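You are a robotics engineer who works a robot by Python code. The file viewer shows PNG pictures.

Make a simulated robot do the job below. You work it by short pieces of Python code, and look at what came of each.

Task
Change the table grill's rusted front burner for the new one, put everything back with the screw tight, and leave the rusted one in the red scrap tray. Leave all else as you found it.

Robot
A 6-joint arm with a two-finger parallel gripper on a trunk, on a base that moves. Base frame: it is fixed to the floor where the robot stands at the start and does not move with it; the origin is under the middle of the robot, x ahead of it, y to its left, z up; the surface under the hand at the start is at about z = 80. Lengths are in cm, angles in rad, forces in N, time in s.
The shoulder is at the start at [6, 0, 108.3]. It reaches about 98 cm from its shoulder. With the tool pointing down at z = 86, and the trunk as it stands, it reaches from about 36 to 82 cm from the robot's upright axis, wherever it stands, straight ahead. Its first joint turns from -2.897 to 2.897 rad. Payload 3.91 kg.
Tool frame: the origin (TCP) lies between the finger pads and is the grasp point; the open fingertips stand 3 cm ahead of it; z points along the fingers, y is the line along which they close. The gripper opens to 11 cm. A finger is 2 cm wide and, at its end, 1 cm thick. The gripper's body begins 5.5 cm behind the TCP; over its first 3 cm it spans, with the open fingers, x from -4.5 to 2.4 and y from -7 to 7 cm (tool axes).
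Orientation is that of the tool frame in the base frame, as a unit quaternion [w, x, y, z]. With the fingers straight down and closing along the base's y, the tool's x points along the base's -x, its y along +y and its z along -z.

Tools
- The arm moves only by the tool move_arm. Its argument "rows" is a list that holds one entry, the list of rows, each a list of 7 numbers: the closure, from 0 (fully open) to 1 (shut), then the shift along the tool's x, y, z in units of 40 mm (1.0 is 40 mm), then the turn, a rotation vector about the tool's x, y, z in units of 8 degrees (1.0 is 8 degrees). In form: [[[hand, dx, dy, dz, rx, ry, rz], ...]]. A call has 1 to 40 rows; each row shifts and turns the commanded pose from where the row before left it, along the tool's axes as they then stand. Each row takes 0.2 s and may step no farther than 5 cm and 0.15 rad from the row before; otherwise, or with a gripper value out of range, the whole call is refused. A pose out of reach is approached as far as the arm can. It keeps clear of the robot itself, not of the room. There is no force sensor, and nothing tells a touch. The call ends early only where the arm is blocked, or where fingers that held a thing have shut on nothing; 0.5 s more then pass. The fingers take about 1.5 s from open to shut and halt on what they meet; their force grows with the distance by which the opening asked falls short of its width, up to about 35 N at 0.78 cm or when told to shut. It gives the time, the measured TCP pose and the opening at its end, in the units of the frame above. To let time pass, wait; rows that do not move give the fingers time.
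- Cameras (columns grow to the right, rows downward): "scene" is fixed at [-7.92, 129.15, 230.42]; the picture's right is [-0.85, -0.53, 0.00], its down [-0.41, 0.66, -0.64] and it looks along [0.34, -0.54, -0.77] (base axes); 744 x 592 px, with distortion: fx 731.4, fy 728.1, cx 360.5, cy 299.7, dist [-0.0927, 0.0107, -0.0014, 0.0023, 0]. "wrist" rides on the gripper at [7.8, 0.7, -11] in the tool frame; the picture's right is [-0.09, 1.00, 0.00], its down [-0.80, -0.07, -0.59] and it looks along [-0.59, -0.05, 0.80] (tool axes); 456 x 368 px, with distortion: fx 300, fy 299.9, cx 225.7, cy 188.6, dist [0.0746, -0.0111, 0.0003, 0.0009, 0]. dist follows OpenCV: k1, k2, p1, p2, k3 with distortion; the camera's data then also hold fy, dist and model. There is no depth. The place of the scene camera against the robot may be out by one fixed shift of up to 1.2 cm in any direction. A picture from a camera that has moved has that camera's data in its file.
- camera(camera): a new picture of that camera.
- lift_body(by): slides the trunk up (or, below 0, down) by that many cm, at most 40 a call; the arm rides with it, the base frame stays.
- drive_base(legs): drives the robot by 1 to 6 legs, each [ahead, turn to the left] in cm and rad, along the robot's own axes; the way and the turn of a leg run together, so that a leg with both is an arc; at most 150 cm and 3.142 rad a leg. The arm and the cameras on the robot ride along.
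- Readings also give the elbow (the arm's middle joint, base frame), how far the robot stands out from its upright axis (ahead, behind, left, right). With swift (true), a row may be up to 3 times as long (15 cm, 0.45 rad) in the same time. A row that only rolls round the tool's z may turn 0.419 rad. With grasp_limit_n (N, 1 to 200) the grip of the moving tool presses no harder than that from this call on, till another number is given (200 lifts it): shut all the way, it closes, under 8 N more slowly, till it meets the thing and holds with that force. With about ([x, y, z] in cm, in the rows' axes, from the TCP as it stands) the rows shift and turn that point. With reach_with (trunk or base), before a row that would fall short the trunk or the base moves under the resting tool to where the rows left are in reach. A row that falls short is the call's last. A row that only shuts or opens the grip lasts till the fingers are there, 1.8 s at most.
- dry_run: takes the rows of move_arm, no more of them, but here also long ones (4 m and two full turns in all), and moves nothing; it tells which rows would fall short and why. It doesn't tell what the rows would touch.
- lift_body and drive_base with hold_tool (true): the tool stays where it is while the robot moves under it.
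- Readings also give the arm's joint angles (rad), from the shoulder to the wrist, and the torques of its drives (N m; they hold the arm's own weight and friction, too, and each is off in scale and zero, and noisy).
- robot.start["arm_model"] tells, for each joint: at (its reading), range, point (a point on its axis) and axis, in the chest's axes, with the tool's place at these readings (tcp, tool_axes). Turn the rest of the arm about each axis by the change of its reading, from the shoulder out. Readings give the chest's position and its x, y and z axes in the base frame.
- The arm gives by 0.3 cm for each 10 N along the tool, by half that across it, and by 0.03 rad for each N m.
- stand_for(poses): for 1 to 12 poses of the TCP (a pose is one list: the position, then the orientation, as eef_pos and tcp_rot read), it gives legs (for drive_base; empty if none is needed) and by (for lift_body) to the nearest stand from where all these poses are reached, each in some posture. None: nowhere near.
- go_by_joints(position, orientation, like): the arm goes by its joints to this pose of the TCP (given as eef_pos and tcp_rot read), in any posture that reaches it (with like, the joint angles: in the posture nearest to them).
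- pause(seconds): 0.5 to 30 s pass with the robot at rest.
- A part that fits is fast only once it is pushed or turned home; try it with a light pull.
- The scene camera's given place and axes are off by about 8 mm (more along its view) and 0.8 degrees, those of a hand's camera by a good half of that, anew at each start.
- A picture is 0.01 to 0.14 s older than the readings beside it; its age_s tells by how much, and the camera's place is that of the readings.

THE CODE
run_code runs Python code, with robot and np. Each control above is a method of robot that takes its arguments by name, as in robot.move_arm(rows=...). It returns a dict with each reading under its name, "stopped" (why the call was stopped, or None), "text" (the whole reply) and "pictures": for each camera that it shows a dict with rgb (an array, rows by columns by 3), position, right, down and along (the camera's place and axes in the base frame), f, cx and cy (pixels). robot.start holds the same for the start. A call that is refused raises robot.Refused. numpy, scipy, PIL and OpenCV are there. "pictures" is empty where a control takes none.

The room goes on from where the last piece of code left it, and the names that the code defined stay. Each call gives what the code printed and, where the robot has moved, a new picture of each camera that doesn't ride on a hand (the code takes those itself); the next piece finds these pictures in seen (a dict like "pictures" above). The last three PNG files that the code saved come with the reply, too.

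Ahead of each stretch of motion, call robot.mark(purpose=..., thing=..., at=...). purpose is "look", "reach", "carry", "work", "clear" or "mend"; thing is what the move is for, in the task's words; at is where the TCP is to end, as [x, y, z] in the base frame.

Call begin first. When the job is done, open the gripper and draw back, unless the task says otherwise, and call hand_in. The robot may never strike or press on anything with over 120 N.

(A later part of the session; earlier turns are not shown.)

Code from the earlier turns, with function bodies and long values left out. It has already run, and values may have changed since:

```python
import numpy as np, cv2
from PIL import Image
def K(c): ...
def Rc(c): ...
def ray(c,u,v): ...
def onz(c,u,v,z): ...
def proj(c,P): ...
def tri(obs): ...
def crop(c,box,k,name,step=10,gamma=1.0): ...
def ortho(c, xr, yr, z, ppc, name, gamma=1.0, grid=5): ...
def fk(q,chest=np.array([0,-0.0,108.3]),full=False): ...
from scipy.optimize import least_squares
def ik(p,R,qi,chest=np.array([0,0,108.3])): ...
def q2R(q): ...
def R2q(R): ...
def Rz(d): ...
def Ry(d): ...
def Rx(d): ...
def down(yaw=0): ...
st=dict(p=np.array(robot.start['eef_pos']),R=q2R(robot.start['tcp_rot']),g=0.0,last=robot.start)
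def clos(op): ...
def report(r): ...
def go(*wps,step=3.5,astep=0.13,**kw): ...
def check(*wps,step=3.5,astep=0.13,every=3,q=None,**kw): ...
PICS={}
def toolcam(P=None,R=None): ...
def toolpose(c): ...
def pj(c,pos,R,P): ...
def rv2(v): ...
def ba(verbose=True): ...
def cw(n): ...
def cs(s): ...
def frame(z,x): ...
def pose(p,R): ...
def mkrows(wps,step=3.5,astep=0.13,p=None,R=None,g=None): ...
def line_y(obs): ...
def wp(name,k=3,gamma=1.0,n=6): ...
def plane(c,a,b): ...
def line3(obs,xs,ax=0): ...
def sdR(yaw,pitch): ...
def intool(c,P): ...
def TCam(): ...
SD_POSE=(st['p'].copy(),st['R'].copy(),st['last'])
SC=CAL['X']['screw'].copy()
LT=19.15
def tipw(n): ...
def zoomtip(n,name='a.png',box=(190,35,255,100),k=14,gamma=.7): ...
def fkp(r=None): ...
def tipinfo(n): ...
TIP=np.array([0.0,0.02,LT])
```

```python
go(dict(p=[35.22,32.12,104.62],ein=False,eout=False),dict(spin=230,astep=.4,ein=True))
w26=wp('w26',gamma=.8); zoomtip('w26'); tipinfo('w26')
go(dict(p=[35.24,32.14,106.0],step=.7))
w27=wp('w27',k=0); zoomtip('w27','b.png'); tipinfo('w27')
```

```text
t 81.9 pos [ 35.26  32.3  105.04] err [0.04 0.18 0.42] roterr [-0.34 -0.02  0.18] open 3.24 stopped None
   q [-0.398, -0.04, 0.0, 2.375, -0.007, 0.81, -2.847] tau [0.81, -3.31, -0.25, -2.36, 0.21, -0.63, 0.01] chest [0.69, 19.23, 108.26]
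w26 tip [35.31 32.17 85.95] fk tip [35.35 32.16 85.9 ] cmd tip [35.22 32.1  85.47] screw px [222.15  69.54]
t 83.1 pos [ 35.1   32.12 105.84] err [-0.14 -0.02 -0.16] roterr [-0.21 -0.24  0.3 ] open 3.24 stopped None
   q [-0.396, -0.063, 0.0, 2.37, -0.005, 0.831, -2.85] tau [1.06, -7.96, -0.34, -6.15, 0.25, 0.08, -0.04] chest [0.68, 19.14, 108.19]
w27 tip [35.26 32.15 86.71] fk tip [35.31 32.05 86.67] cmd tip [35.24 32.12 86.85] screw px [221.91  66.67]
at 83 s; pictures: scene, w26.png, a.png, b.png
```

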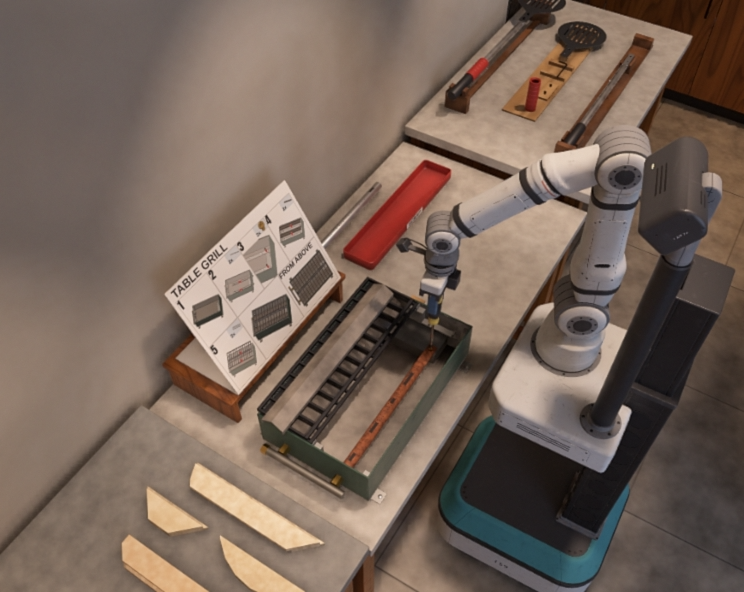

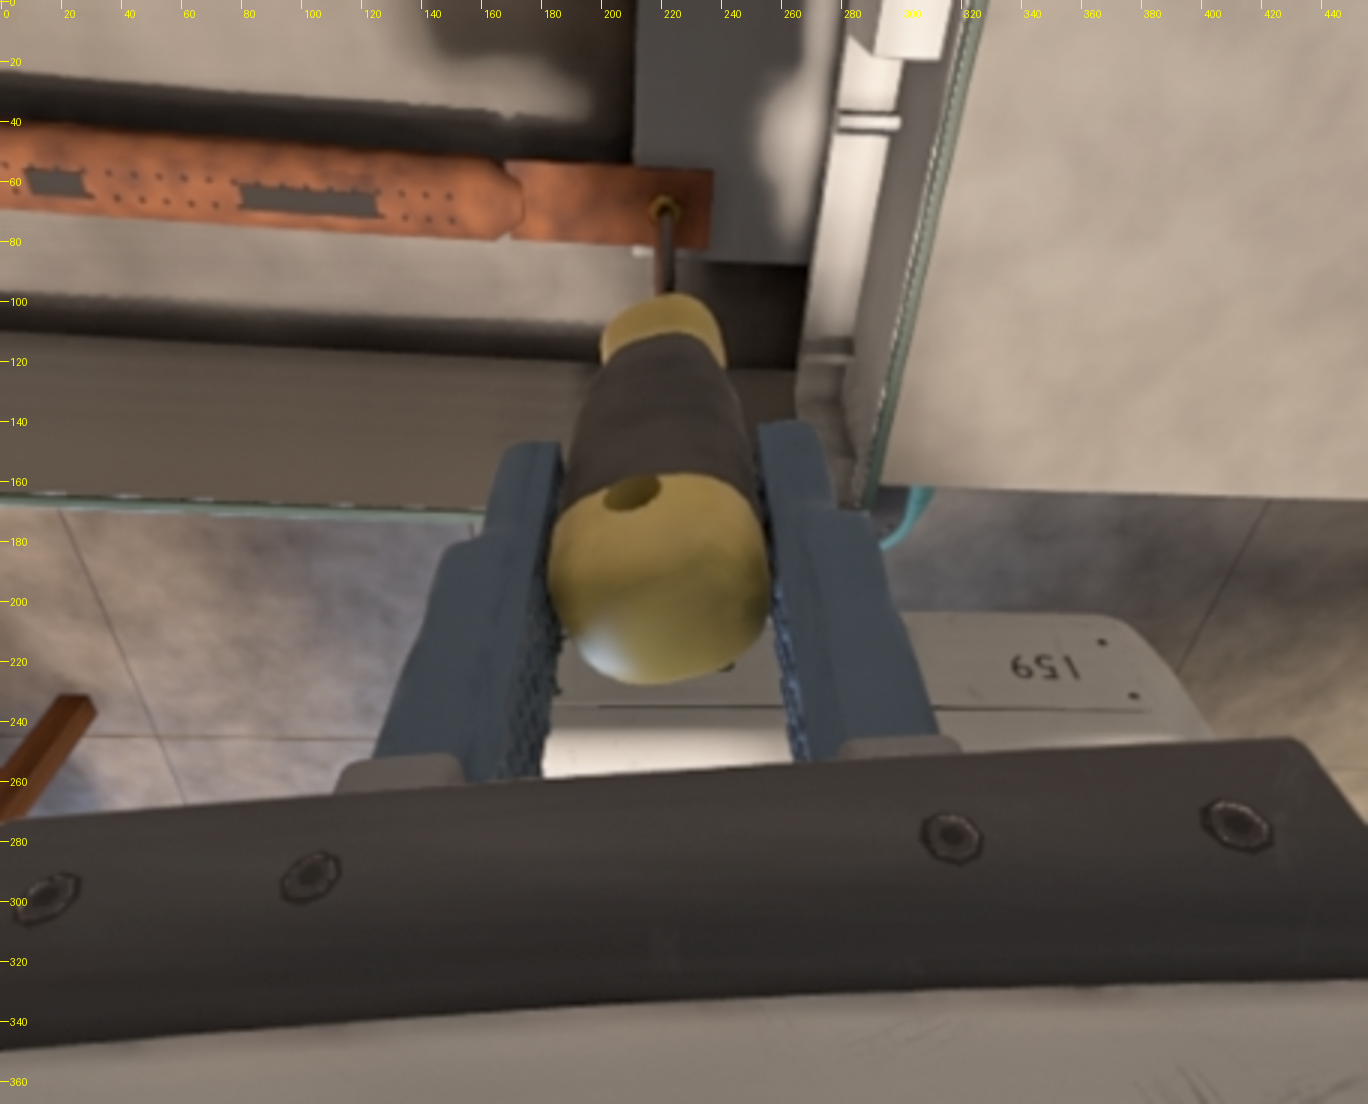

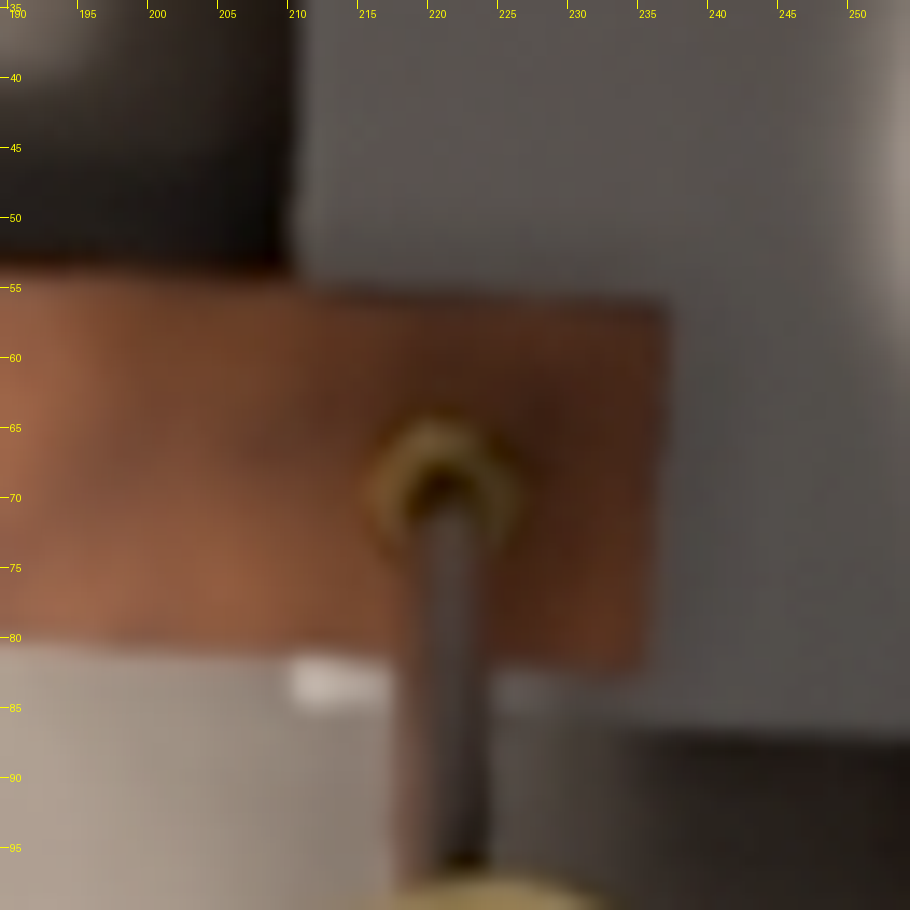

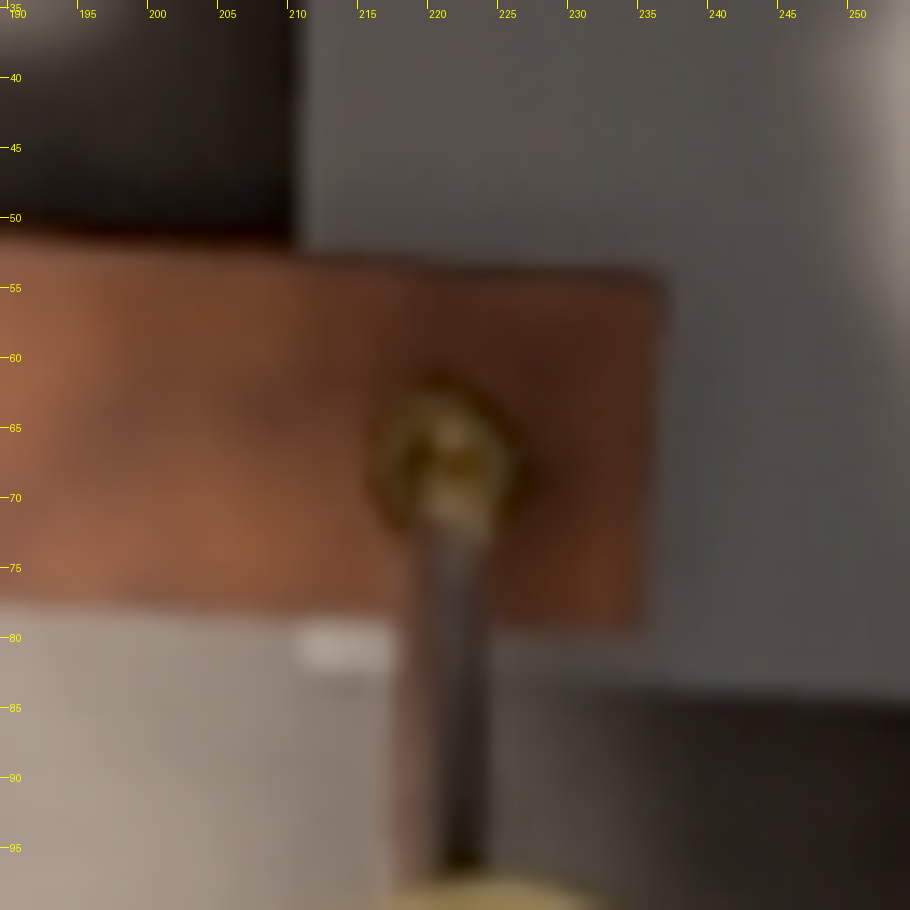

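```python
cnt=[30]
def snap(k=0):
    n='w%d'%cnt[0]; cnt[0]+=1; wp(n,k=k,gamma=.8); return n
def tipz(n): p,R=fkp(); return (tipw(n)[2]+(p+R@TIP)[2])/2
def strip(ns,name='a.png',box=(200,48,244,92),k=10):
    Image.fromarray(np.hstack([np.array(crop(PICS[n],box,k,'/tmp/x.jpg',step=5,gamma=.7)) for n in ns])).save(name)
ZT=[85.83,85.925]
def unscrew(xy=(35.18,32.14),back=272,fwd=272,lift=1.0):
    zt=ZT[-1]+LT; ns=[]
    go(dict(spin=-back,astep=.41,eout=True),dict(p=[xy[0],xy[1],zt-.3],step=.3))
    ns.append(snap()); tipinfo(ns[-1])
    if tipz(ns[-1])>ZT[-1]+.14: print('NOT IN'); strip(ns); return False
    go(dict(spin=fwd,astep=.41)); ns.append(snap()); tipinfo(ns[-1]); ZT.append(tipz(ns[-1]))
    go(dict(p=[xy[0]+.06,xy[1],ZT[-1]+LT+lift],step=.7)); ns.append(snap()); tipinfo(ns[-1]); strip(ns); print(ZT); return True
unscrew()
```

```text
t 87.4 pos [ 35.34  32.15 105.04] err [0.16 0.01 0.27] roterr [ 0.02 -0.32  0.25] open 3.24 stopped None
   q [-0.393, -0.047, 0.0, 2.382, -0.003, 0.801, 1.892] tau [0.85, -4.13, -0.55, -2.26, 0.22, 0.13, 0.03] chest [0.72, 19.12, 108.32]
w30 tip [35.47 32.15 85.93] fk tip [35.47 32.07 85.97] cmd tip [35.2  32.14 85.62] screw px [220.61  70.83]
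t 90.6 pos [ 35.33  32.26 105.08] err [0.15 0.12 0.31] roterr [-0.1  -0.24  0.07] open 3.24 stopped None
   q [-0.396, -0.047, 0.0, 2.381, -0.005, 0.805, -2.847] tau [0.78, -3.79, -0.51, -2.1, 0.12, -0.31, -0.02] chest [0.71, 19.12, 108.31]
w31 tip [35.33 32.25 85.97] fk tip [35.35 32.04 85.99] cmd tip [35.18 32.12 85.62] screw px [222.94  69.75]
t 91.7 pos [ 35.3   32.08 106.01] err [ 0.06 -0.06 -0.12] roterr [-0.1  -0.24  0.18] open 3.24 stopped None
   q [-0.393, -0.066, 0.0, 2.368, -0.003, 0.834, -2.854] tau [0.59, -8.44, -0.52, -6.45, 0.09, 0.1, 0.05] chest [0.77, 19.15, 108.3]
w32 tip [35.37 32.09 86.87] fk tip [35.48 32.06 86.94] cmd tip [35.24 32.12 86.98] screw px [221.24  67.39]
[85.83, 85.925, np.float64(85.97959415951556)]
at 92 s; pictures: scene, a.png
```

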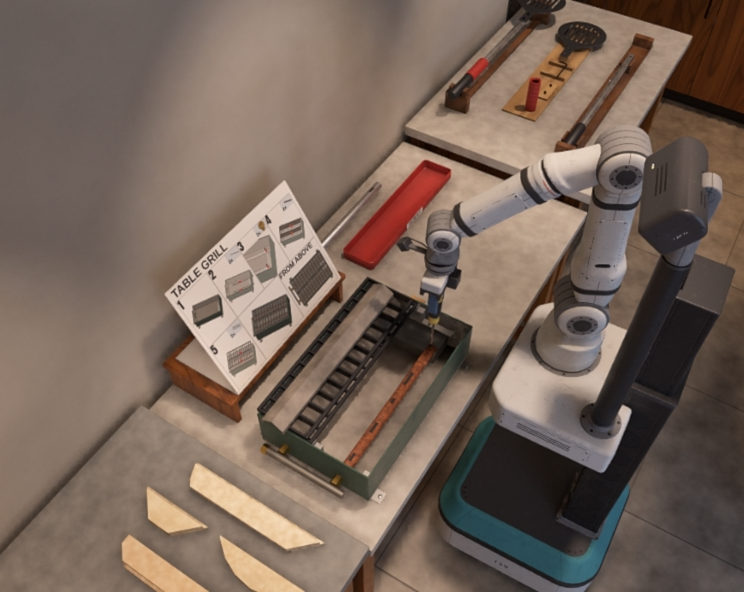

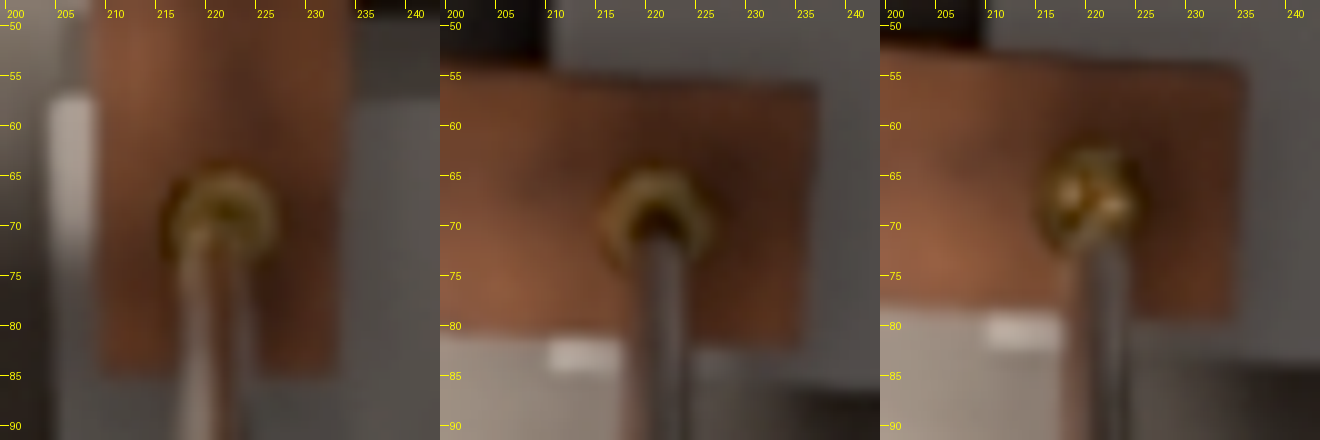

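```python
unscrew()
```

```text
t 95.8 pos [ 35.28  32.05 105.09] err [ 0.1  -0.09  0.26] roterr [ 0.1  -0.4   0.25] open 3.24 stopped None
   q [-0.394, -0.047, 0.0, 2.381, -0.003, 0.803, 1.894] tau [0.38, -3.4, -0.66, -2.52, 0.1, -0.09, 0.01] chest [0.72, 19.12, 108.32]
w33 tip [35.4  32.12 86.  ] fk tip [35.44 32.09 86.  ] cmd tip [35.2  32.14 85.68] screw px [221.36  70.2 ]
t 99.1 pos [ 35.38  32.11 105.14] err [ 0.2  -0.03  0.31] roterr [0.11 0.01 0.18] open 3.24 stopped None
   q [-0.389, -0.045, 0.0, 2.375, 0.002, 0.812, -2.861] tau [0.96, -3.03, -0.55, -2.44, 0.07, -0.23, -0.05] chest [0.72, 19.13, 108.31]
w34 tip [35.34 32.14 86.04] fk tip [35.41 32.05 86.1 ] cmd tip [35.18 32.12 85.68] screw px [221.79  69.52]
t 100.2 pos [ 35.2   32.22 106.06] err [-0.04  0.08 -0.16] roterr [-0.1  -0.24  0.3 ] open 3.24 stopped None
   q [-0.394, -0.065, 0.0, 2.365, -0.002, 0.84, -2.854] tau [0.4, -7.77, -0.62, -6.24, 0.18, 0.05, 0.0] chest [0.66, 19.22, 108.26]
w35 tip [35.3  32.19 86.96] fk tip [35.27 32.15 86.95] cmd tip [35.24 32.12 87.07] screw px [222.33  66.43]
[85.83, 85.925, np.float64(85.97959415951556), np.float64(86.06972871159729)]
at 100 s; pictures: scene, a.png
```

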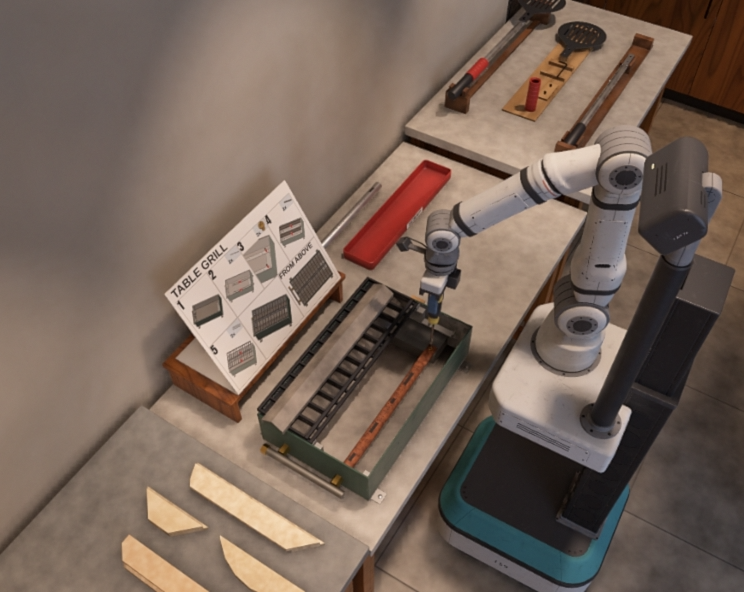

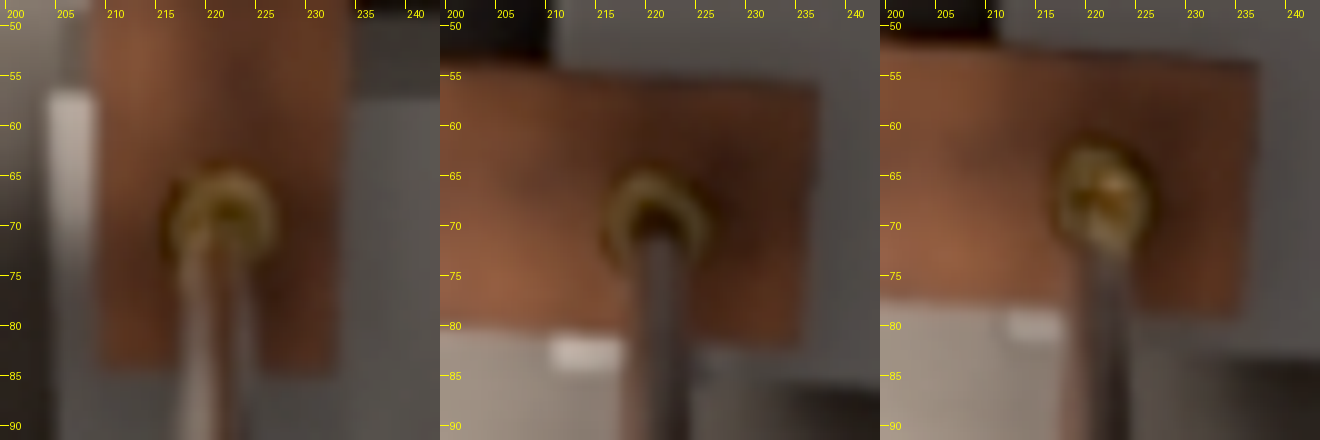

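```python
unscrew()
```

```text
t 104.3 pos [ 35.24  32.16 105.08] err [0.06 0.02 0.16] roterr [ 0.1  -0.4   0.41] open 3.24 stopped None
   q [-0.391, -0.051, 0.0, 2.381, 0.0, 0.805, 1.887] tau [0.95, -5.19, -0.42, -2.65, 0.27, 0.25, -0.01] chest [0.62, 19.21, 108.28]
w36 tip [35.4  32.17 86.06] fk tip [35.35 32.18 86.08] cmd tip [35.2  32.14 85.77] screw px [221.3   70.58]
t 107.5 pos [ 35.14  32.13 105.25] err [-0.04 -0.01  0.33] roterr [-0.08 -0.46  0.3 ] open 3.24 stopped None
   q [-0.396, -0.054, 0.0, 2.381, -0.005, 0.806, -2.85] tau [1.07, -4.23, -0.56, -2.33, 0.14, 0.0, -0.01] chest [0.64, 19.19, 108.22]
w37 tip [35.3  32.22 86.14] fk tip [35.39 32.15 86.12] cmd tip [35.18 32.12 85.77] screw px [222.6   68.86]
t 108.5 pos [ 35.53  32.22 106.11] err [ 0.29  0.08 -0.17] roterr [ 0.02 -0.34  0.3 ] open 3.24 stopped None
   q [-0.394, -0.063, 0.0, 2.36, -0.005, 0.84, -2.854] tau [0.21, -8.33, -0.6, -6.55, 0.16, 0.13, 0.04] chest [0.73, 19.29, 108.21]
w38 tip [35.61 32.29 87.01] fk tip [35.62 32.25 86.99] cmd tip [35.24 32.12 87.13] screw px [223.23  69.63]
[85.83, 85.925, np.float64(85.97959415951556), np.float64(86.06972871159729), np.float64(86.12757902587377)]
at 108 s; pictures: scene, a.png
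```

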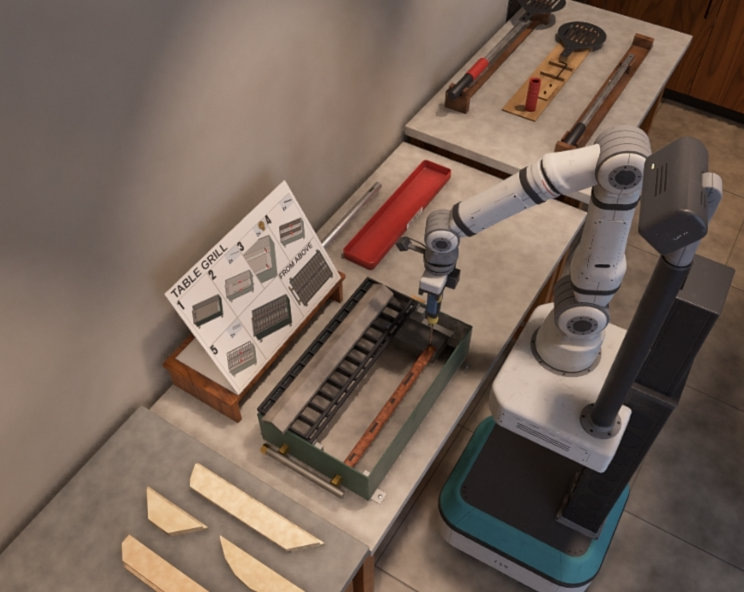

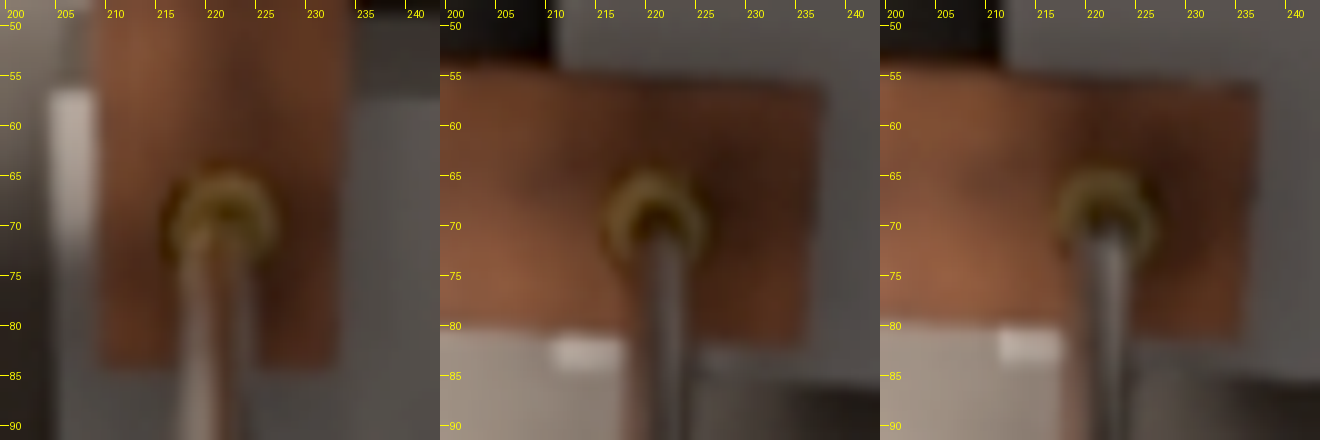

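```python
go(dict(p=st['p']+[0,0,.6],step=.7),dict(spin=-272,astep=.41,ein=True))
n=snap(3); tipinfo(n); strip(['w36',n],k=14)
```

```text
t 112.1 pos [ 35.16  32.12 106.86] err [-0.08 -0.02 -0.02] roterr [ 0.09 -0.24  0.09] open 3.24 stopped None
   q [-0.394, -0.08, 0.0, 2.356, -0.002, 0.862, 1.894] tau [1.16, -7.95, -0.56, -6.62, 0.26, 0.09, 0.01] chest [0.7, 19.28, 108.21]
w39 tip [35.31 32.17 87.73] fk tip [35.32 32.23 87.65] cmd tip [35.26 32.14 87.73] screw px [222.21  65.62]
at 112 s; pictures: scene, w39.png, a.png
```

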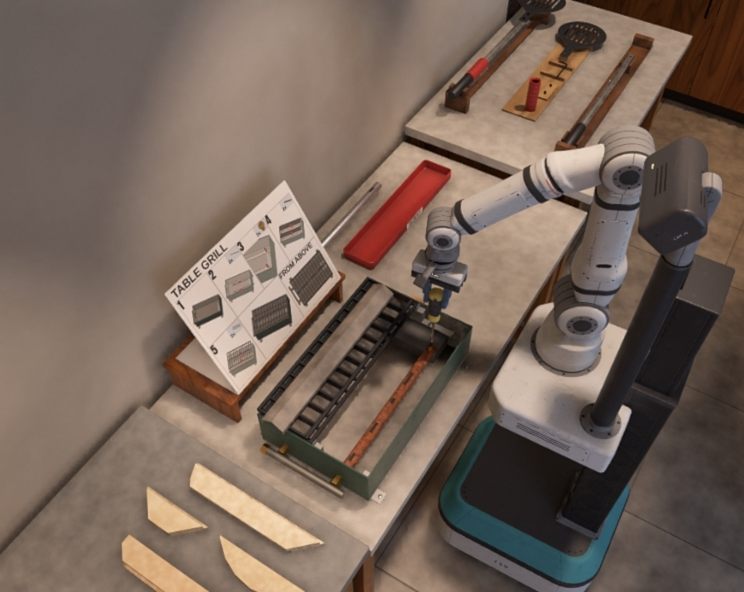

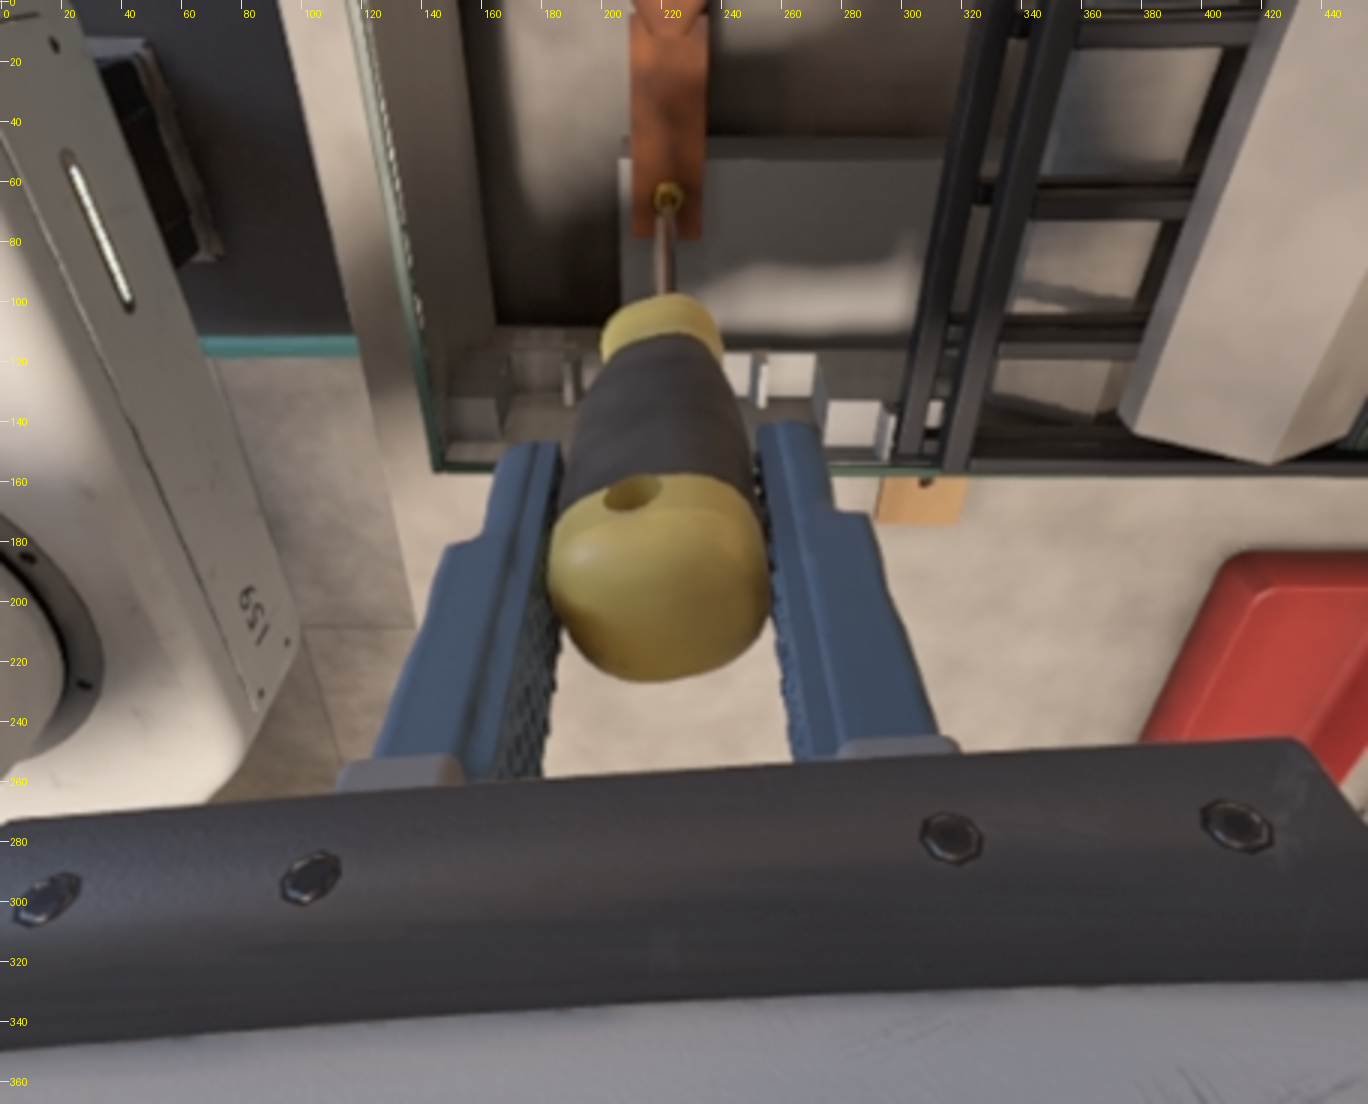

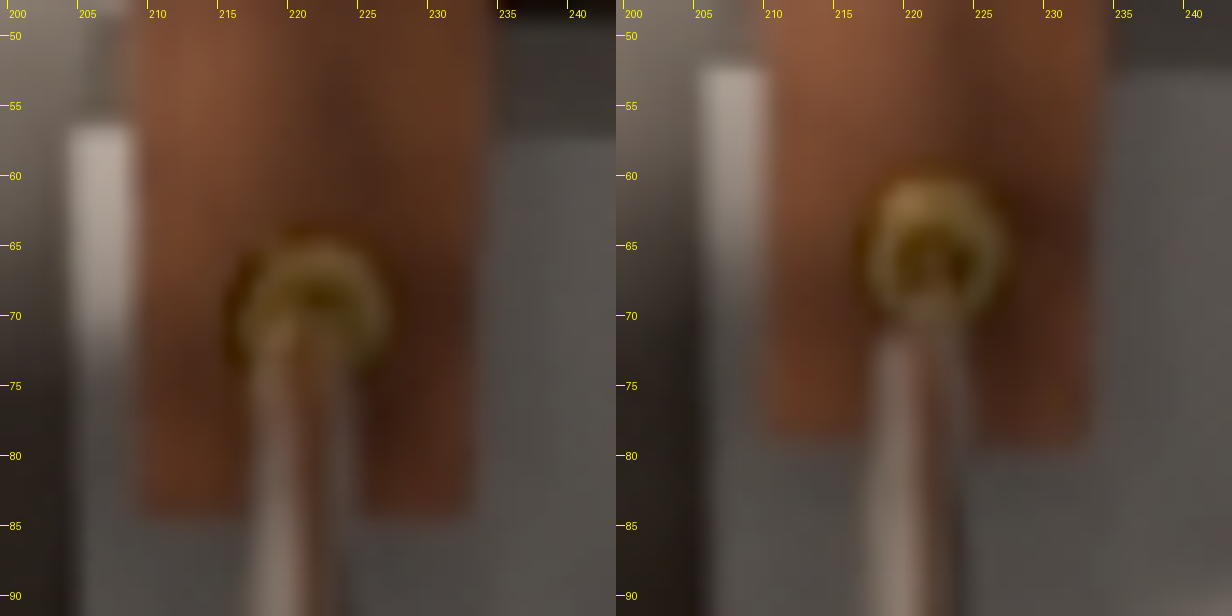

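```python
def unscrew(xy=(35.18,32.14),back=272,fwd=272,lift=1.25):
    zt=ZT[-1]+LT; ns=[]
    pre=[dict(spin=-back,astep=.41,eout=True)] if back else [dict(p=[xy[0],xy[1],zt+.8],step=.5)]
    go(*pre,dict(p=[xy[0],xy[1],zt-.3],step=.3))
    ns.append(snap()); tipinfo(ns[-1])
    if tipz(ns[-1])>ZT[-1]+.14: print('NOT IN'); strip(ns); return False
    go(dict(spin=fwd,astep=.41)); ns.append(snap()); tipinfo(ns[-1]); ZT.append(float(tipz(ns[-1])))
    go(dict(p=[xy[0]+.04,xy[1],ZT[-1]+LT+lift],step=.6)); ns.append(snap()); tipinfo(ns[-1]); strip(ns); print(np.array(ZT)); return True
unscrew(back=0)
```

```text
t 114.0 pos [ 35.28  32.12 105.22] err [ 0.1  -0.02  0.24] roterr [ 0.01 -0.16  0.34] open 3.24 stopped None
   q [-0.394, -0.051, 0.0, 2.379, -0.003, 0.81, 1.892] tau [0.49, -4.75, -0.59, -3.46, 0.18, -0.25, 0.03] chest [0.54, 19.19, 108.21]
w40 tip [35.35 32.18 86.13] fk tip [35.2  32.13 86.07] cmd tip [35.2  32.14 85.83] screw px [221.81  70.54]
t 117.2 pos [ 35.19  32.3  105.28] err [0.01 0.16 0.3 ] roterr [ 0.02 -0.34  0.18] open 3.24 stopped None
   q [-0.394, -0.051, 0.0, 2.379, -0.002, 0.81, -2.852] tau [0.53, -4.8, -0.35, -2.76, 0.14, -0.29, 0.04] chest [0.54, 19.19, 108.2]
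w41 tip [35.27 32.29 86.14] fk tip [35.18 32.13 86.06] cmd tip [35.18 32.12 85.83] screw px [223.34  68.56]
t 118.4 pos [ 35.3   32.16 106.4 ] err [ 0.08  0.02 -0.1 ] roterr [ 0.01 -0.23  0.3 ] open 3.24 stopped None
   q [-0.394, -0.072, 0.0, 2.363, -0.002, 0.845, -2.854] tau [0.82, -7.65, -0.55, -6.68, 0.15, 0.12, 0.0] chest [0.59, 19.21, 108.19]
w42 tip [35.45 32.2  87.25] fk tip [35.27 32.17 87.16] cmd tip [35.22 32.12 87.35] screw px [222.36  67.23]
[85.83 85.92 85.98 86.07 86.13 86.1 ]
at 118 s; pictures: scene, a.png
```

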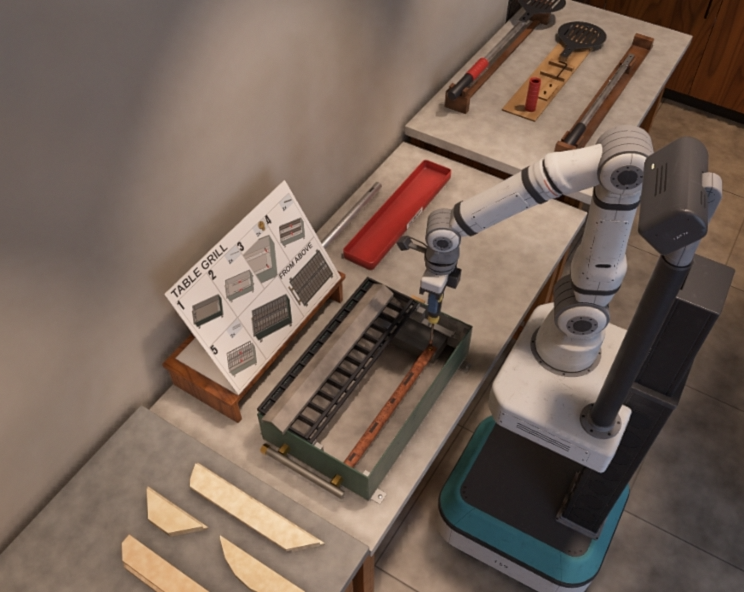

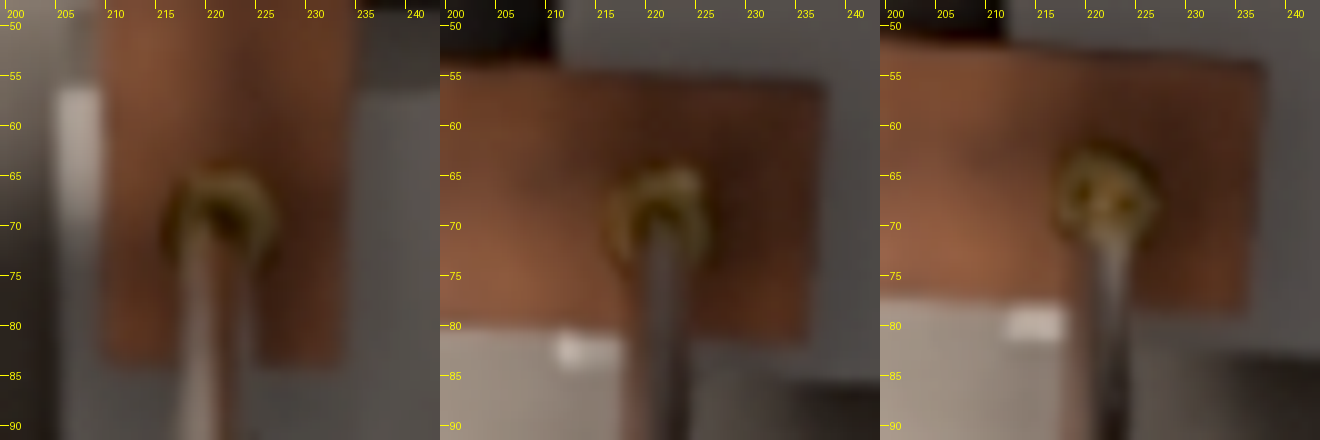

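```python
def gray(n): 
    g=PICS[n].get('rgbf',PICS[n]['rgb'].astype(np.float32)).mean(2); return np.log(g+8).astype(np.float32)
def track(a,b,u,v,h=7,init=(0,0)):
    A=gray(a);B=gray(b)
    yy,xx=np.mgrid[-h:h+1,-h:h+1].astype(np.float32)
    from scipy.ndimage import map_coordinates
    T=map_coordinates(A,[yy+v,xx+u],order=3)
    from scipy.ndimage import spline_filter
    Bs=spline_filter(B)
    def f(x): return (map_coordinates(Bs,[yy+v+x[1],xx+u+x[0]],order=3,prefilter=False,output=np.float64)*x[2]+x[3]-T).ravel()
    yy=yy.astype(float);xx=xx.astype(float)
    r=least_squares(f,[init[0],init[1],1,0],diff_step=None,x_scale=[1,1,.1,.1]); return np.array([u+r.x[0],v+r.x[1]])
def relpose(a,b,feats):
    c=cw(a); P=[onz(c,u,v,z) for u,v,z in feats]; U=[track(a,b,u,v) for u,v,z in feats]
    tip=c['ep']+c['eR']@TIP
    def f(x):
        R=rv2(x[3:]); return np.concatenate([pj(c,tip+x[:3]+R@(c['position']-tip),R@Rc(c),p)-u for p,u in zip(P,U)])
    r=least_squares(f,np.zeros(6),loss='soft_l1',f_scale=.15); return r.x,np.sqrt(np.mean(r.fun**2))
F1=[(12,58,86.7),(28,62,86.7),(80,64,86.7),(125,68,86.7),(145,69,86.7),(170,56,85.6),(237,56,85.6),(235,82,85.6),(212,84,85.4),(281,39,88.8),(298,41,88.8),(312,18,91.5),(293,17,91.5),(266,88,87),(292,162,90),(55,62,86.7)]
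for n in ('w31','w34','w37','w41'): x,e=relpose('w26',n,F1[:-3]+F1[-1:]); print(n,np.round(x,3).tolist(),round(e,2))
crop(PICS['w30'],(0,0,456,368),3,'a.png',step=20,gamma=.8)
```

```text
w31 [0.001, -0.002, 0.07, 0.206, -0.26, -0.104] 0.05
w34 [-0.007, 0.002, 0.131, 0.416, 0.074, 0.067] 0.08
w37 [0.014, 0.035, 0.227, 0.252, -0.46, 0.072] 0.06
w41 [-0.01, 0.062, 0.205, 0.381, -0.221, -0.219] 0.14
at 118 s; pictures: a.png
```

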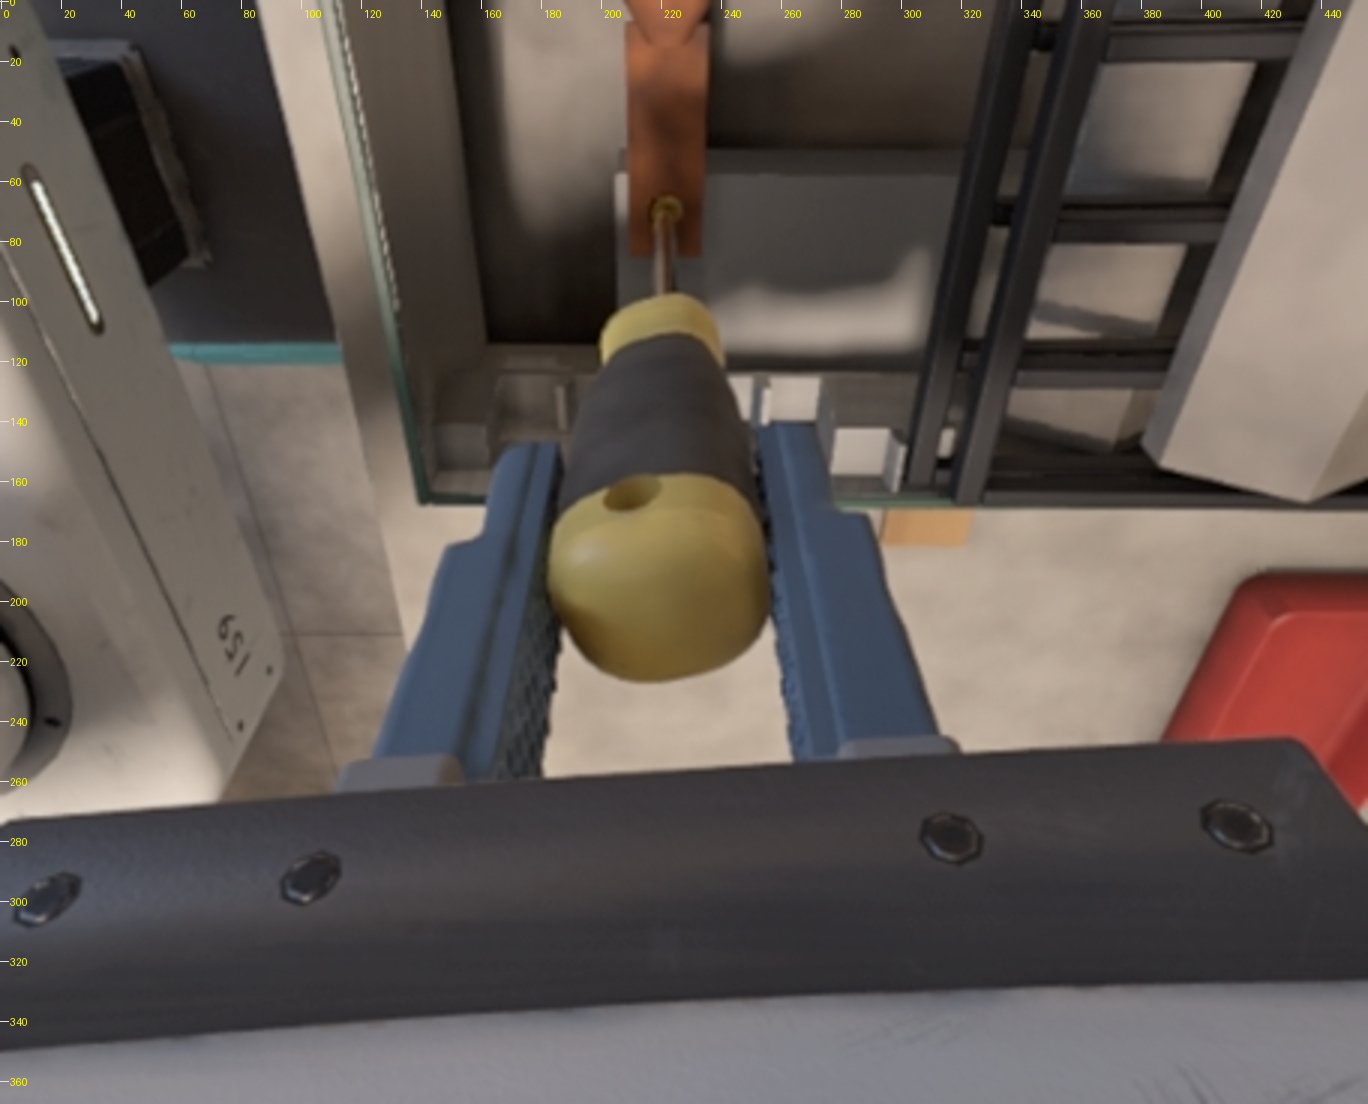

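```python
robot.mark(purpose='carry',thing='screwdriver',at=[26.1,-7.6,81.7])
pS,RS,_=SD_POSE
wps=[dict(p=[35.4,32.1,114],spin=-215,astep=.38),dict(p=[36,22,115],spin=-75,astep=.38),dict(p=[36,8,113],R=sdR(50,80),astep=.2),dict(p=[30,-7,102],R=sdR(24,45)),dict(p=[25.7,-7.65,87.5],R=sdR(7,7))]
check(*wps,step=4,astep=.14,every=6); print(robot.dry_run(rows=[mkrows(wps,4,.14)[0]])['text'])
go(*wps,step=4,astep=.14,swift=True)
go(dict(p=pS+[-.1,0,1.2],R=RS,step=2),dict(p=pS+[-.05,0,0.0],step=.6))
n=snap(3)
```

```text
0 [ 35.23  32.14 106.76] [-0.42 -0.07  0.    2.35  0.    0.87 -2.72] 
6 [ 35.33  32.12 111.01] [-0.42 -0.14  0.    2.28  0.    1.   -0.59] 
12 [ 35.7   27.05 114.5 ] [-0.26 -0.21  0.    2.24  0.    1.11  1.4 ] 
18 [ 36.   8. 113.] [ 0.47 -0.18  0.    2.27  0.2   1.02  1.69] 
24 [ 30.  -7. 102.] [1.26 0.21 0.   2.41 1.03 0.96 0.65] 
30 [25.92 -7.62 88.23] [ 1.6   0.96  0.    2.43  1.45  1.38 -0.25] 
31 [25.7  -7.65 87.5 ] [ 1.61  1.    0.    2.41  1.45  1.41 -0.27] 
every row is in reach
t 125.3 pos [26.08 -7.66 87.48] err [ 0.38 -0.01 -0.02] roterr [ 0.09  0.23 -0.02] open 3.24 stopped None
   q [1.627, 0.998, 0.0, 2.412, 1.459, 1.408, -0.267] tau [0.59, -18.96, -0.61, 2.7, -0.25, 1.37, 0.04] chest [0.56, 19.21, 108.2]
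t 127.1 pos [26.17 -7.52 81.59] err [ 0.12  0.06 -0.07] roterr [-0.   -0.33  0.22] open 3.24 stopped None
   q [1.625, 1.213, 0.0, 2.281, 1.447, 1.468, -0.353] tau [0.51, -18.73, -0.54, 2.69, -0.02, 0.58, -0.04] chest [0.56, 19.2, 108.2]
at 127 s; pictures: scene, w43.png
```

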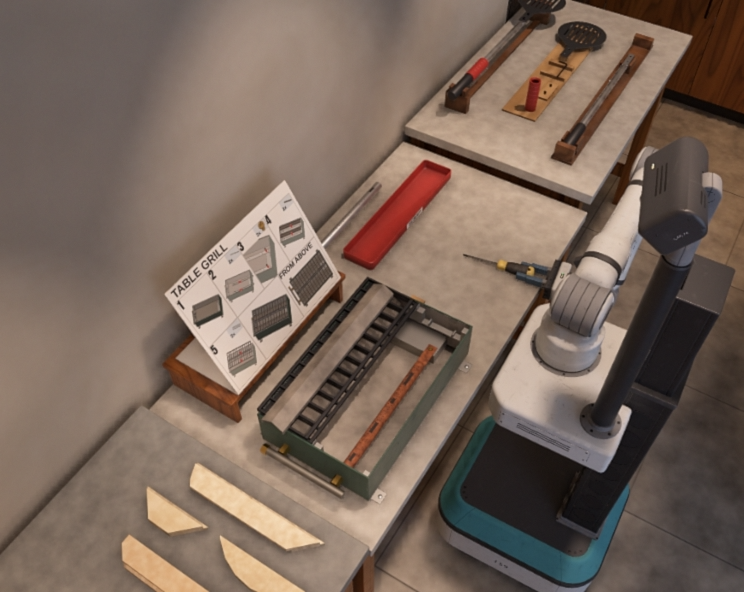

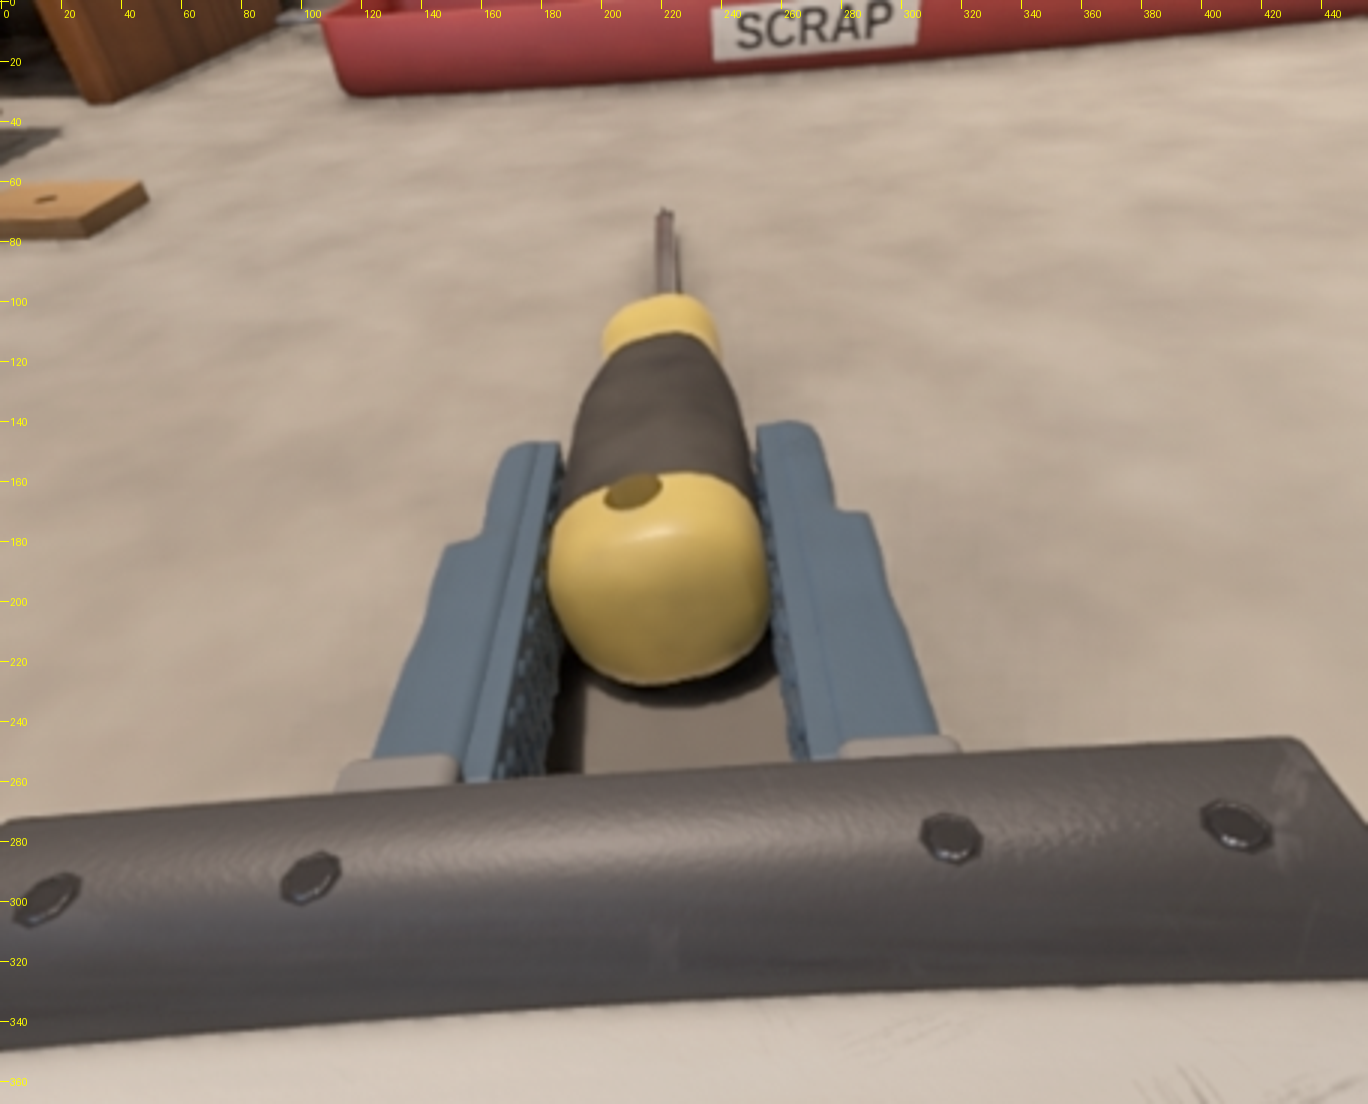

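```python
robot.mark(purpose='clear',thing='screwdriver',at=[24.5,-7.8,86])
go(dict(g=clos(4.7)),dict(p=[24.5,-7.8,86],R=sdR(7,7),ein=True),step=2)
n_sd=snap(2)
robot.mark(purpose='reach',thing='screw',at=[35.38,32.12,88.8])
wps=[dict(p=[30,-6,94],R=sdR(30,50)),dict(p=[38.5,7,99],R=down(-85),astep=.2),dict(p=[39,19,99],R=down(-5),astep=.26,g=clos(2.4)),dict(p=[36,30,98.5],R=down(75),astep=.26),dict(p=[35.3,32.1,96],R=down(90),eout=True),dict(p=[35.3,32.12,90.5],step=2)]
check(*wps,step=4,astep=.14,every=4); d=robot.dry_run(rows=[mkrows(wps,4,.14)[0]])['text']; print(d)
assert d=='every row is in reach'
go(*wps,step=4,astep=.14,swift=True)
n=snap(3); c=cw(n); print(c['ep'],proj(c,[SC[0],SC[1],86.4])); crop(c,(180,100,260,180),12,'a.png',step=5,gamma=.6)
```

```text
t 129.0 pos [24.72 -7.73 85.86] err [ 0.22  0.07 -0.14] roterr [-0.21 -0.27  0.  ] open 4.74 stopped None
   q [1.67, 1.051, 0.0, 2.379, 1.419, 1.403, -0.291] tau [1.17, -18.28, -0.36, 2.83, -0.28, 1.22, -0.06] chest [0.58, 19.18, 108.19]
0 [24.82 -7.7  86.46] [ 1.63  1.    0.    2.4   1.42  1.36 -0.27] 
4 [28.18 -6.6  91.36] [1.38 0.57 0.   2.47 1.32 0.97 0.08] 
8 [32.43 -2.29 95.43] [0.99 0.28 0.   2.44 0.87 0.69 0.52] 
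12 [37.29  5.14 98.29] [0.49 0.15 0.   2.4  0.19 0.6  0.99] 
16 [38.75 13.   99.  ] [ 0.19  0.11  0.    2.41 -0.    0.62  0.6 ] 
20 [38.5  20.83 98.92] [-0.05  0.1   0.    2.43  0.    0.61 -0.09] 
24 [36.5  28.17 98.58] [-0.29  0.09  0.    2.46  0.    0.59 -0.78] 
28 [35.3 32.1 96. ] [-0.42  0.16  0.    2.47  0.    0.51 -1.15] 
32 [35.3  32.12 90.5 ] [-0.42  0.32  0.    2.5   0.    0.32 -1.15] 
every row is in reach
t 136.0 pos [35.33 32.15 90.45] err [ 0.03  0.03 -0.05] roterr [-0.08  0.08  0.  ] open 2.46 stopped None
   q [-0.389, 0.326, 0.0, 2.503, 0.0, 0.312, -1.154] tau [0.64, -12.98, -0.83, -2.74, 0.13, 0.13, 0.03] chest [0.59, 19.21, 108.2]
[35.35 32.14 90.46] [[219.73 148.04]]
at 136 s; pictures: scene, w44.png, w45.png, a.png
```

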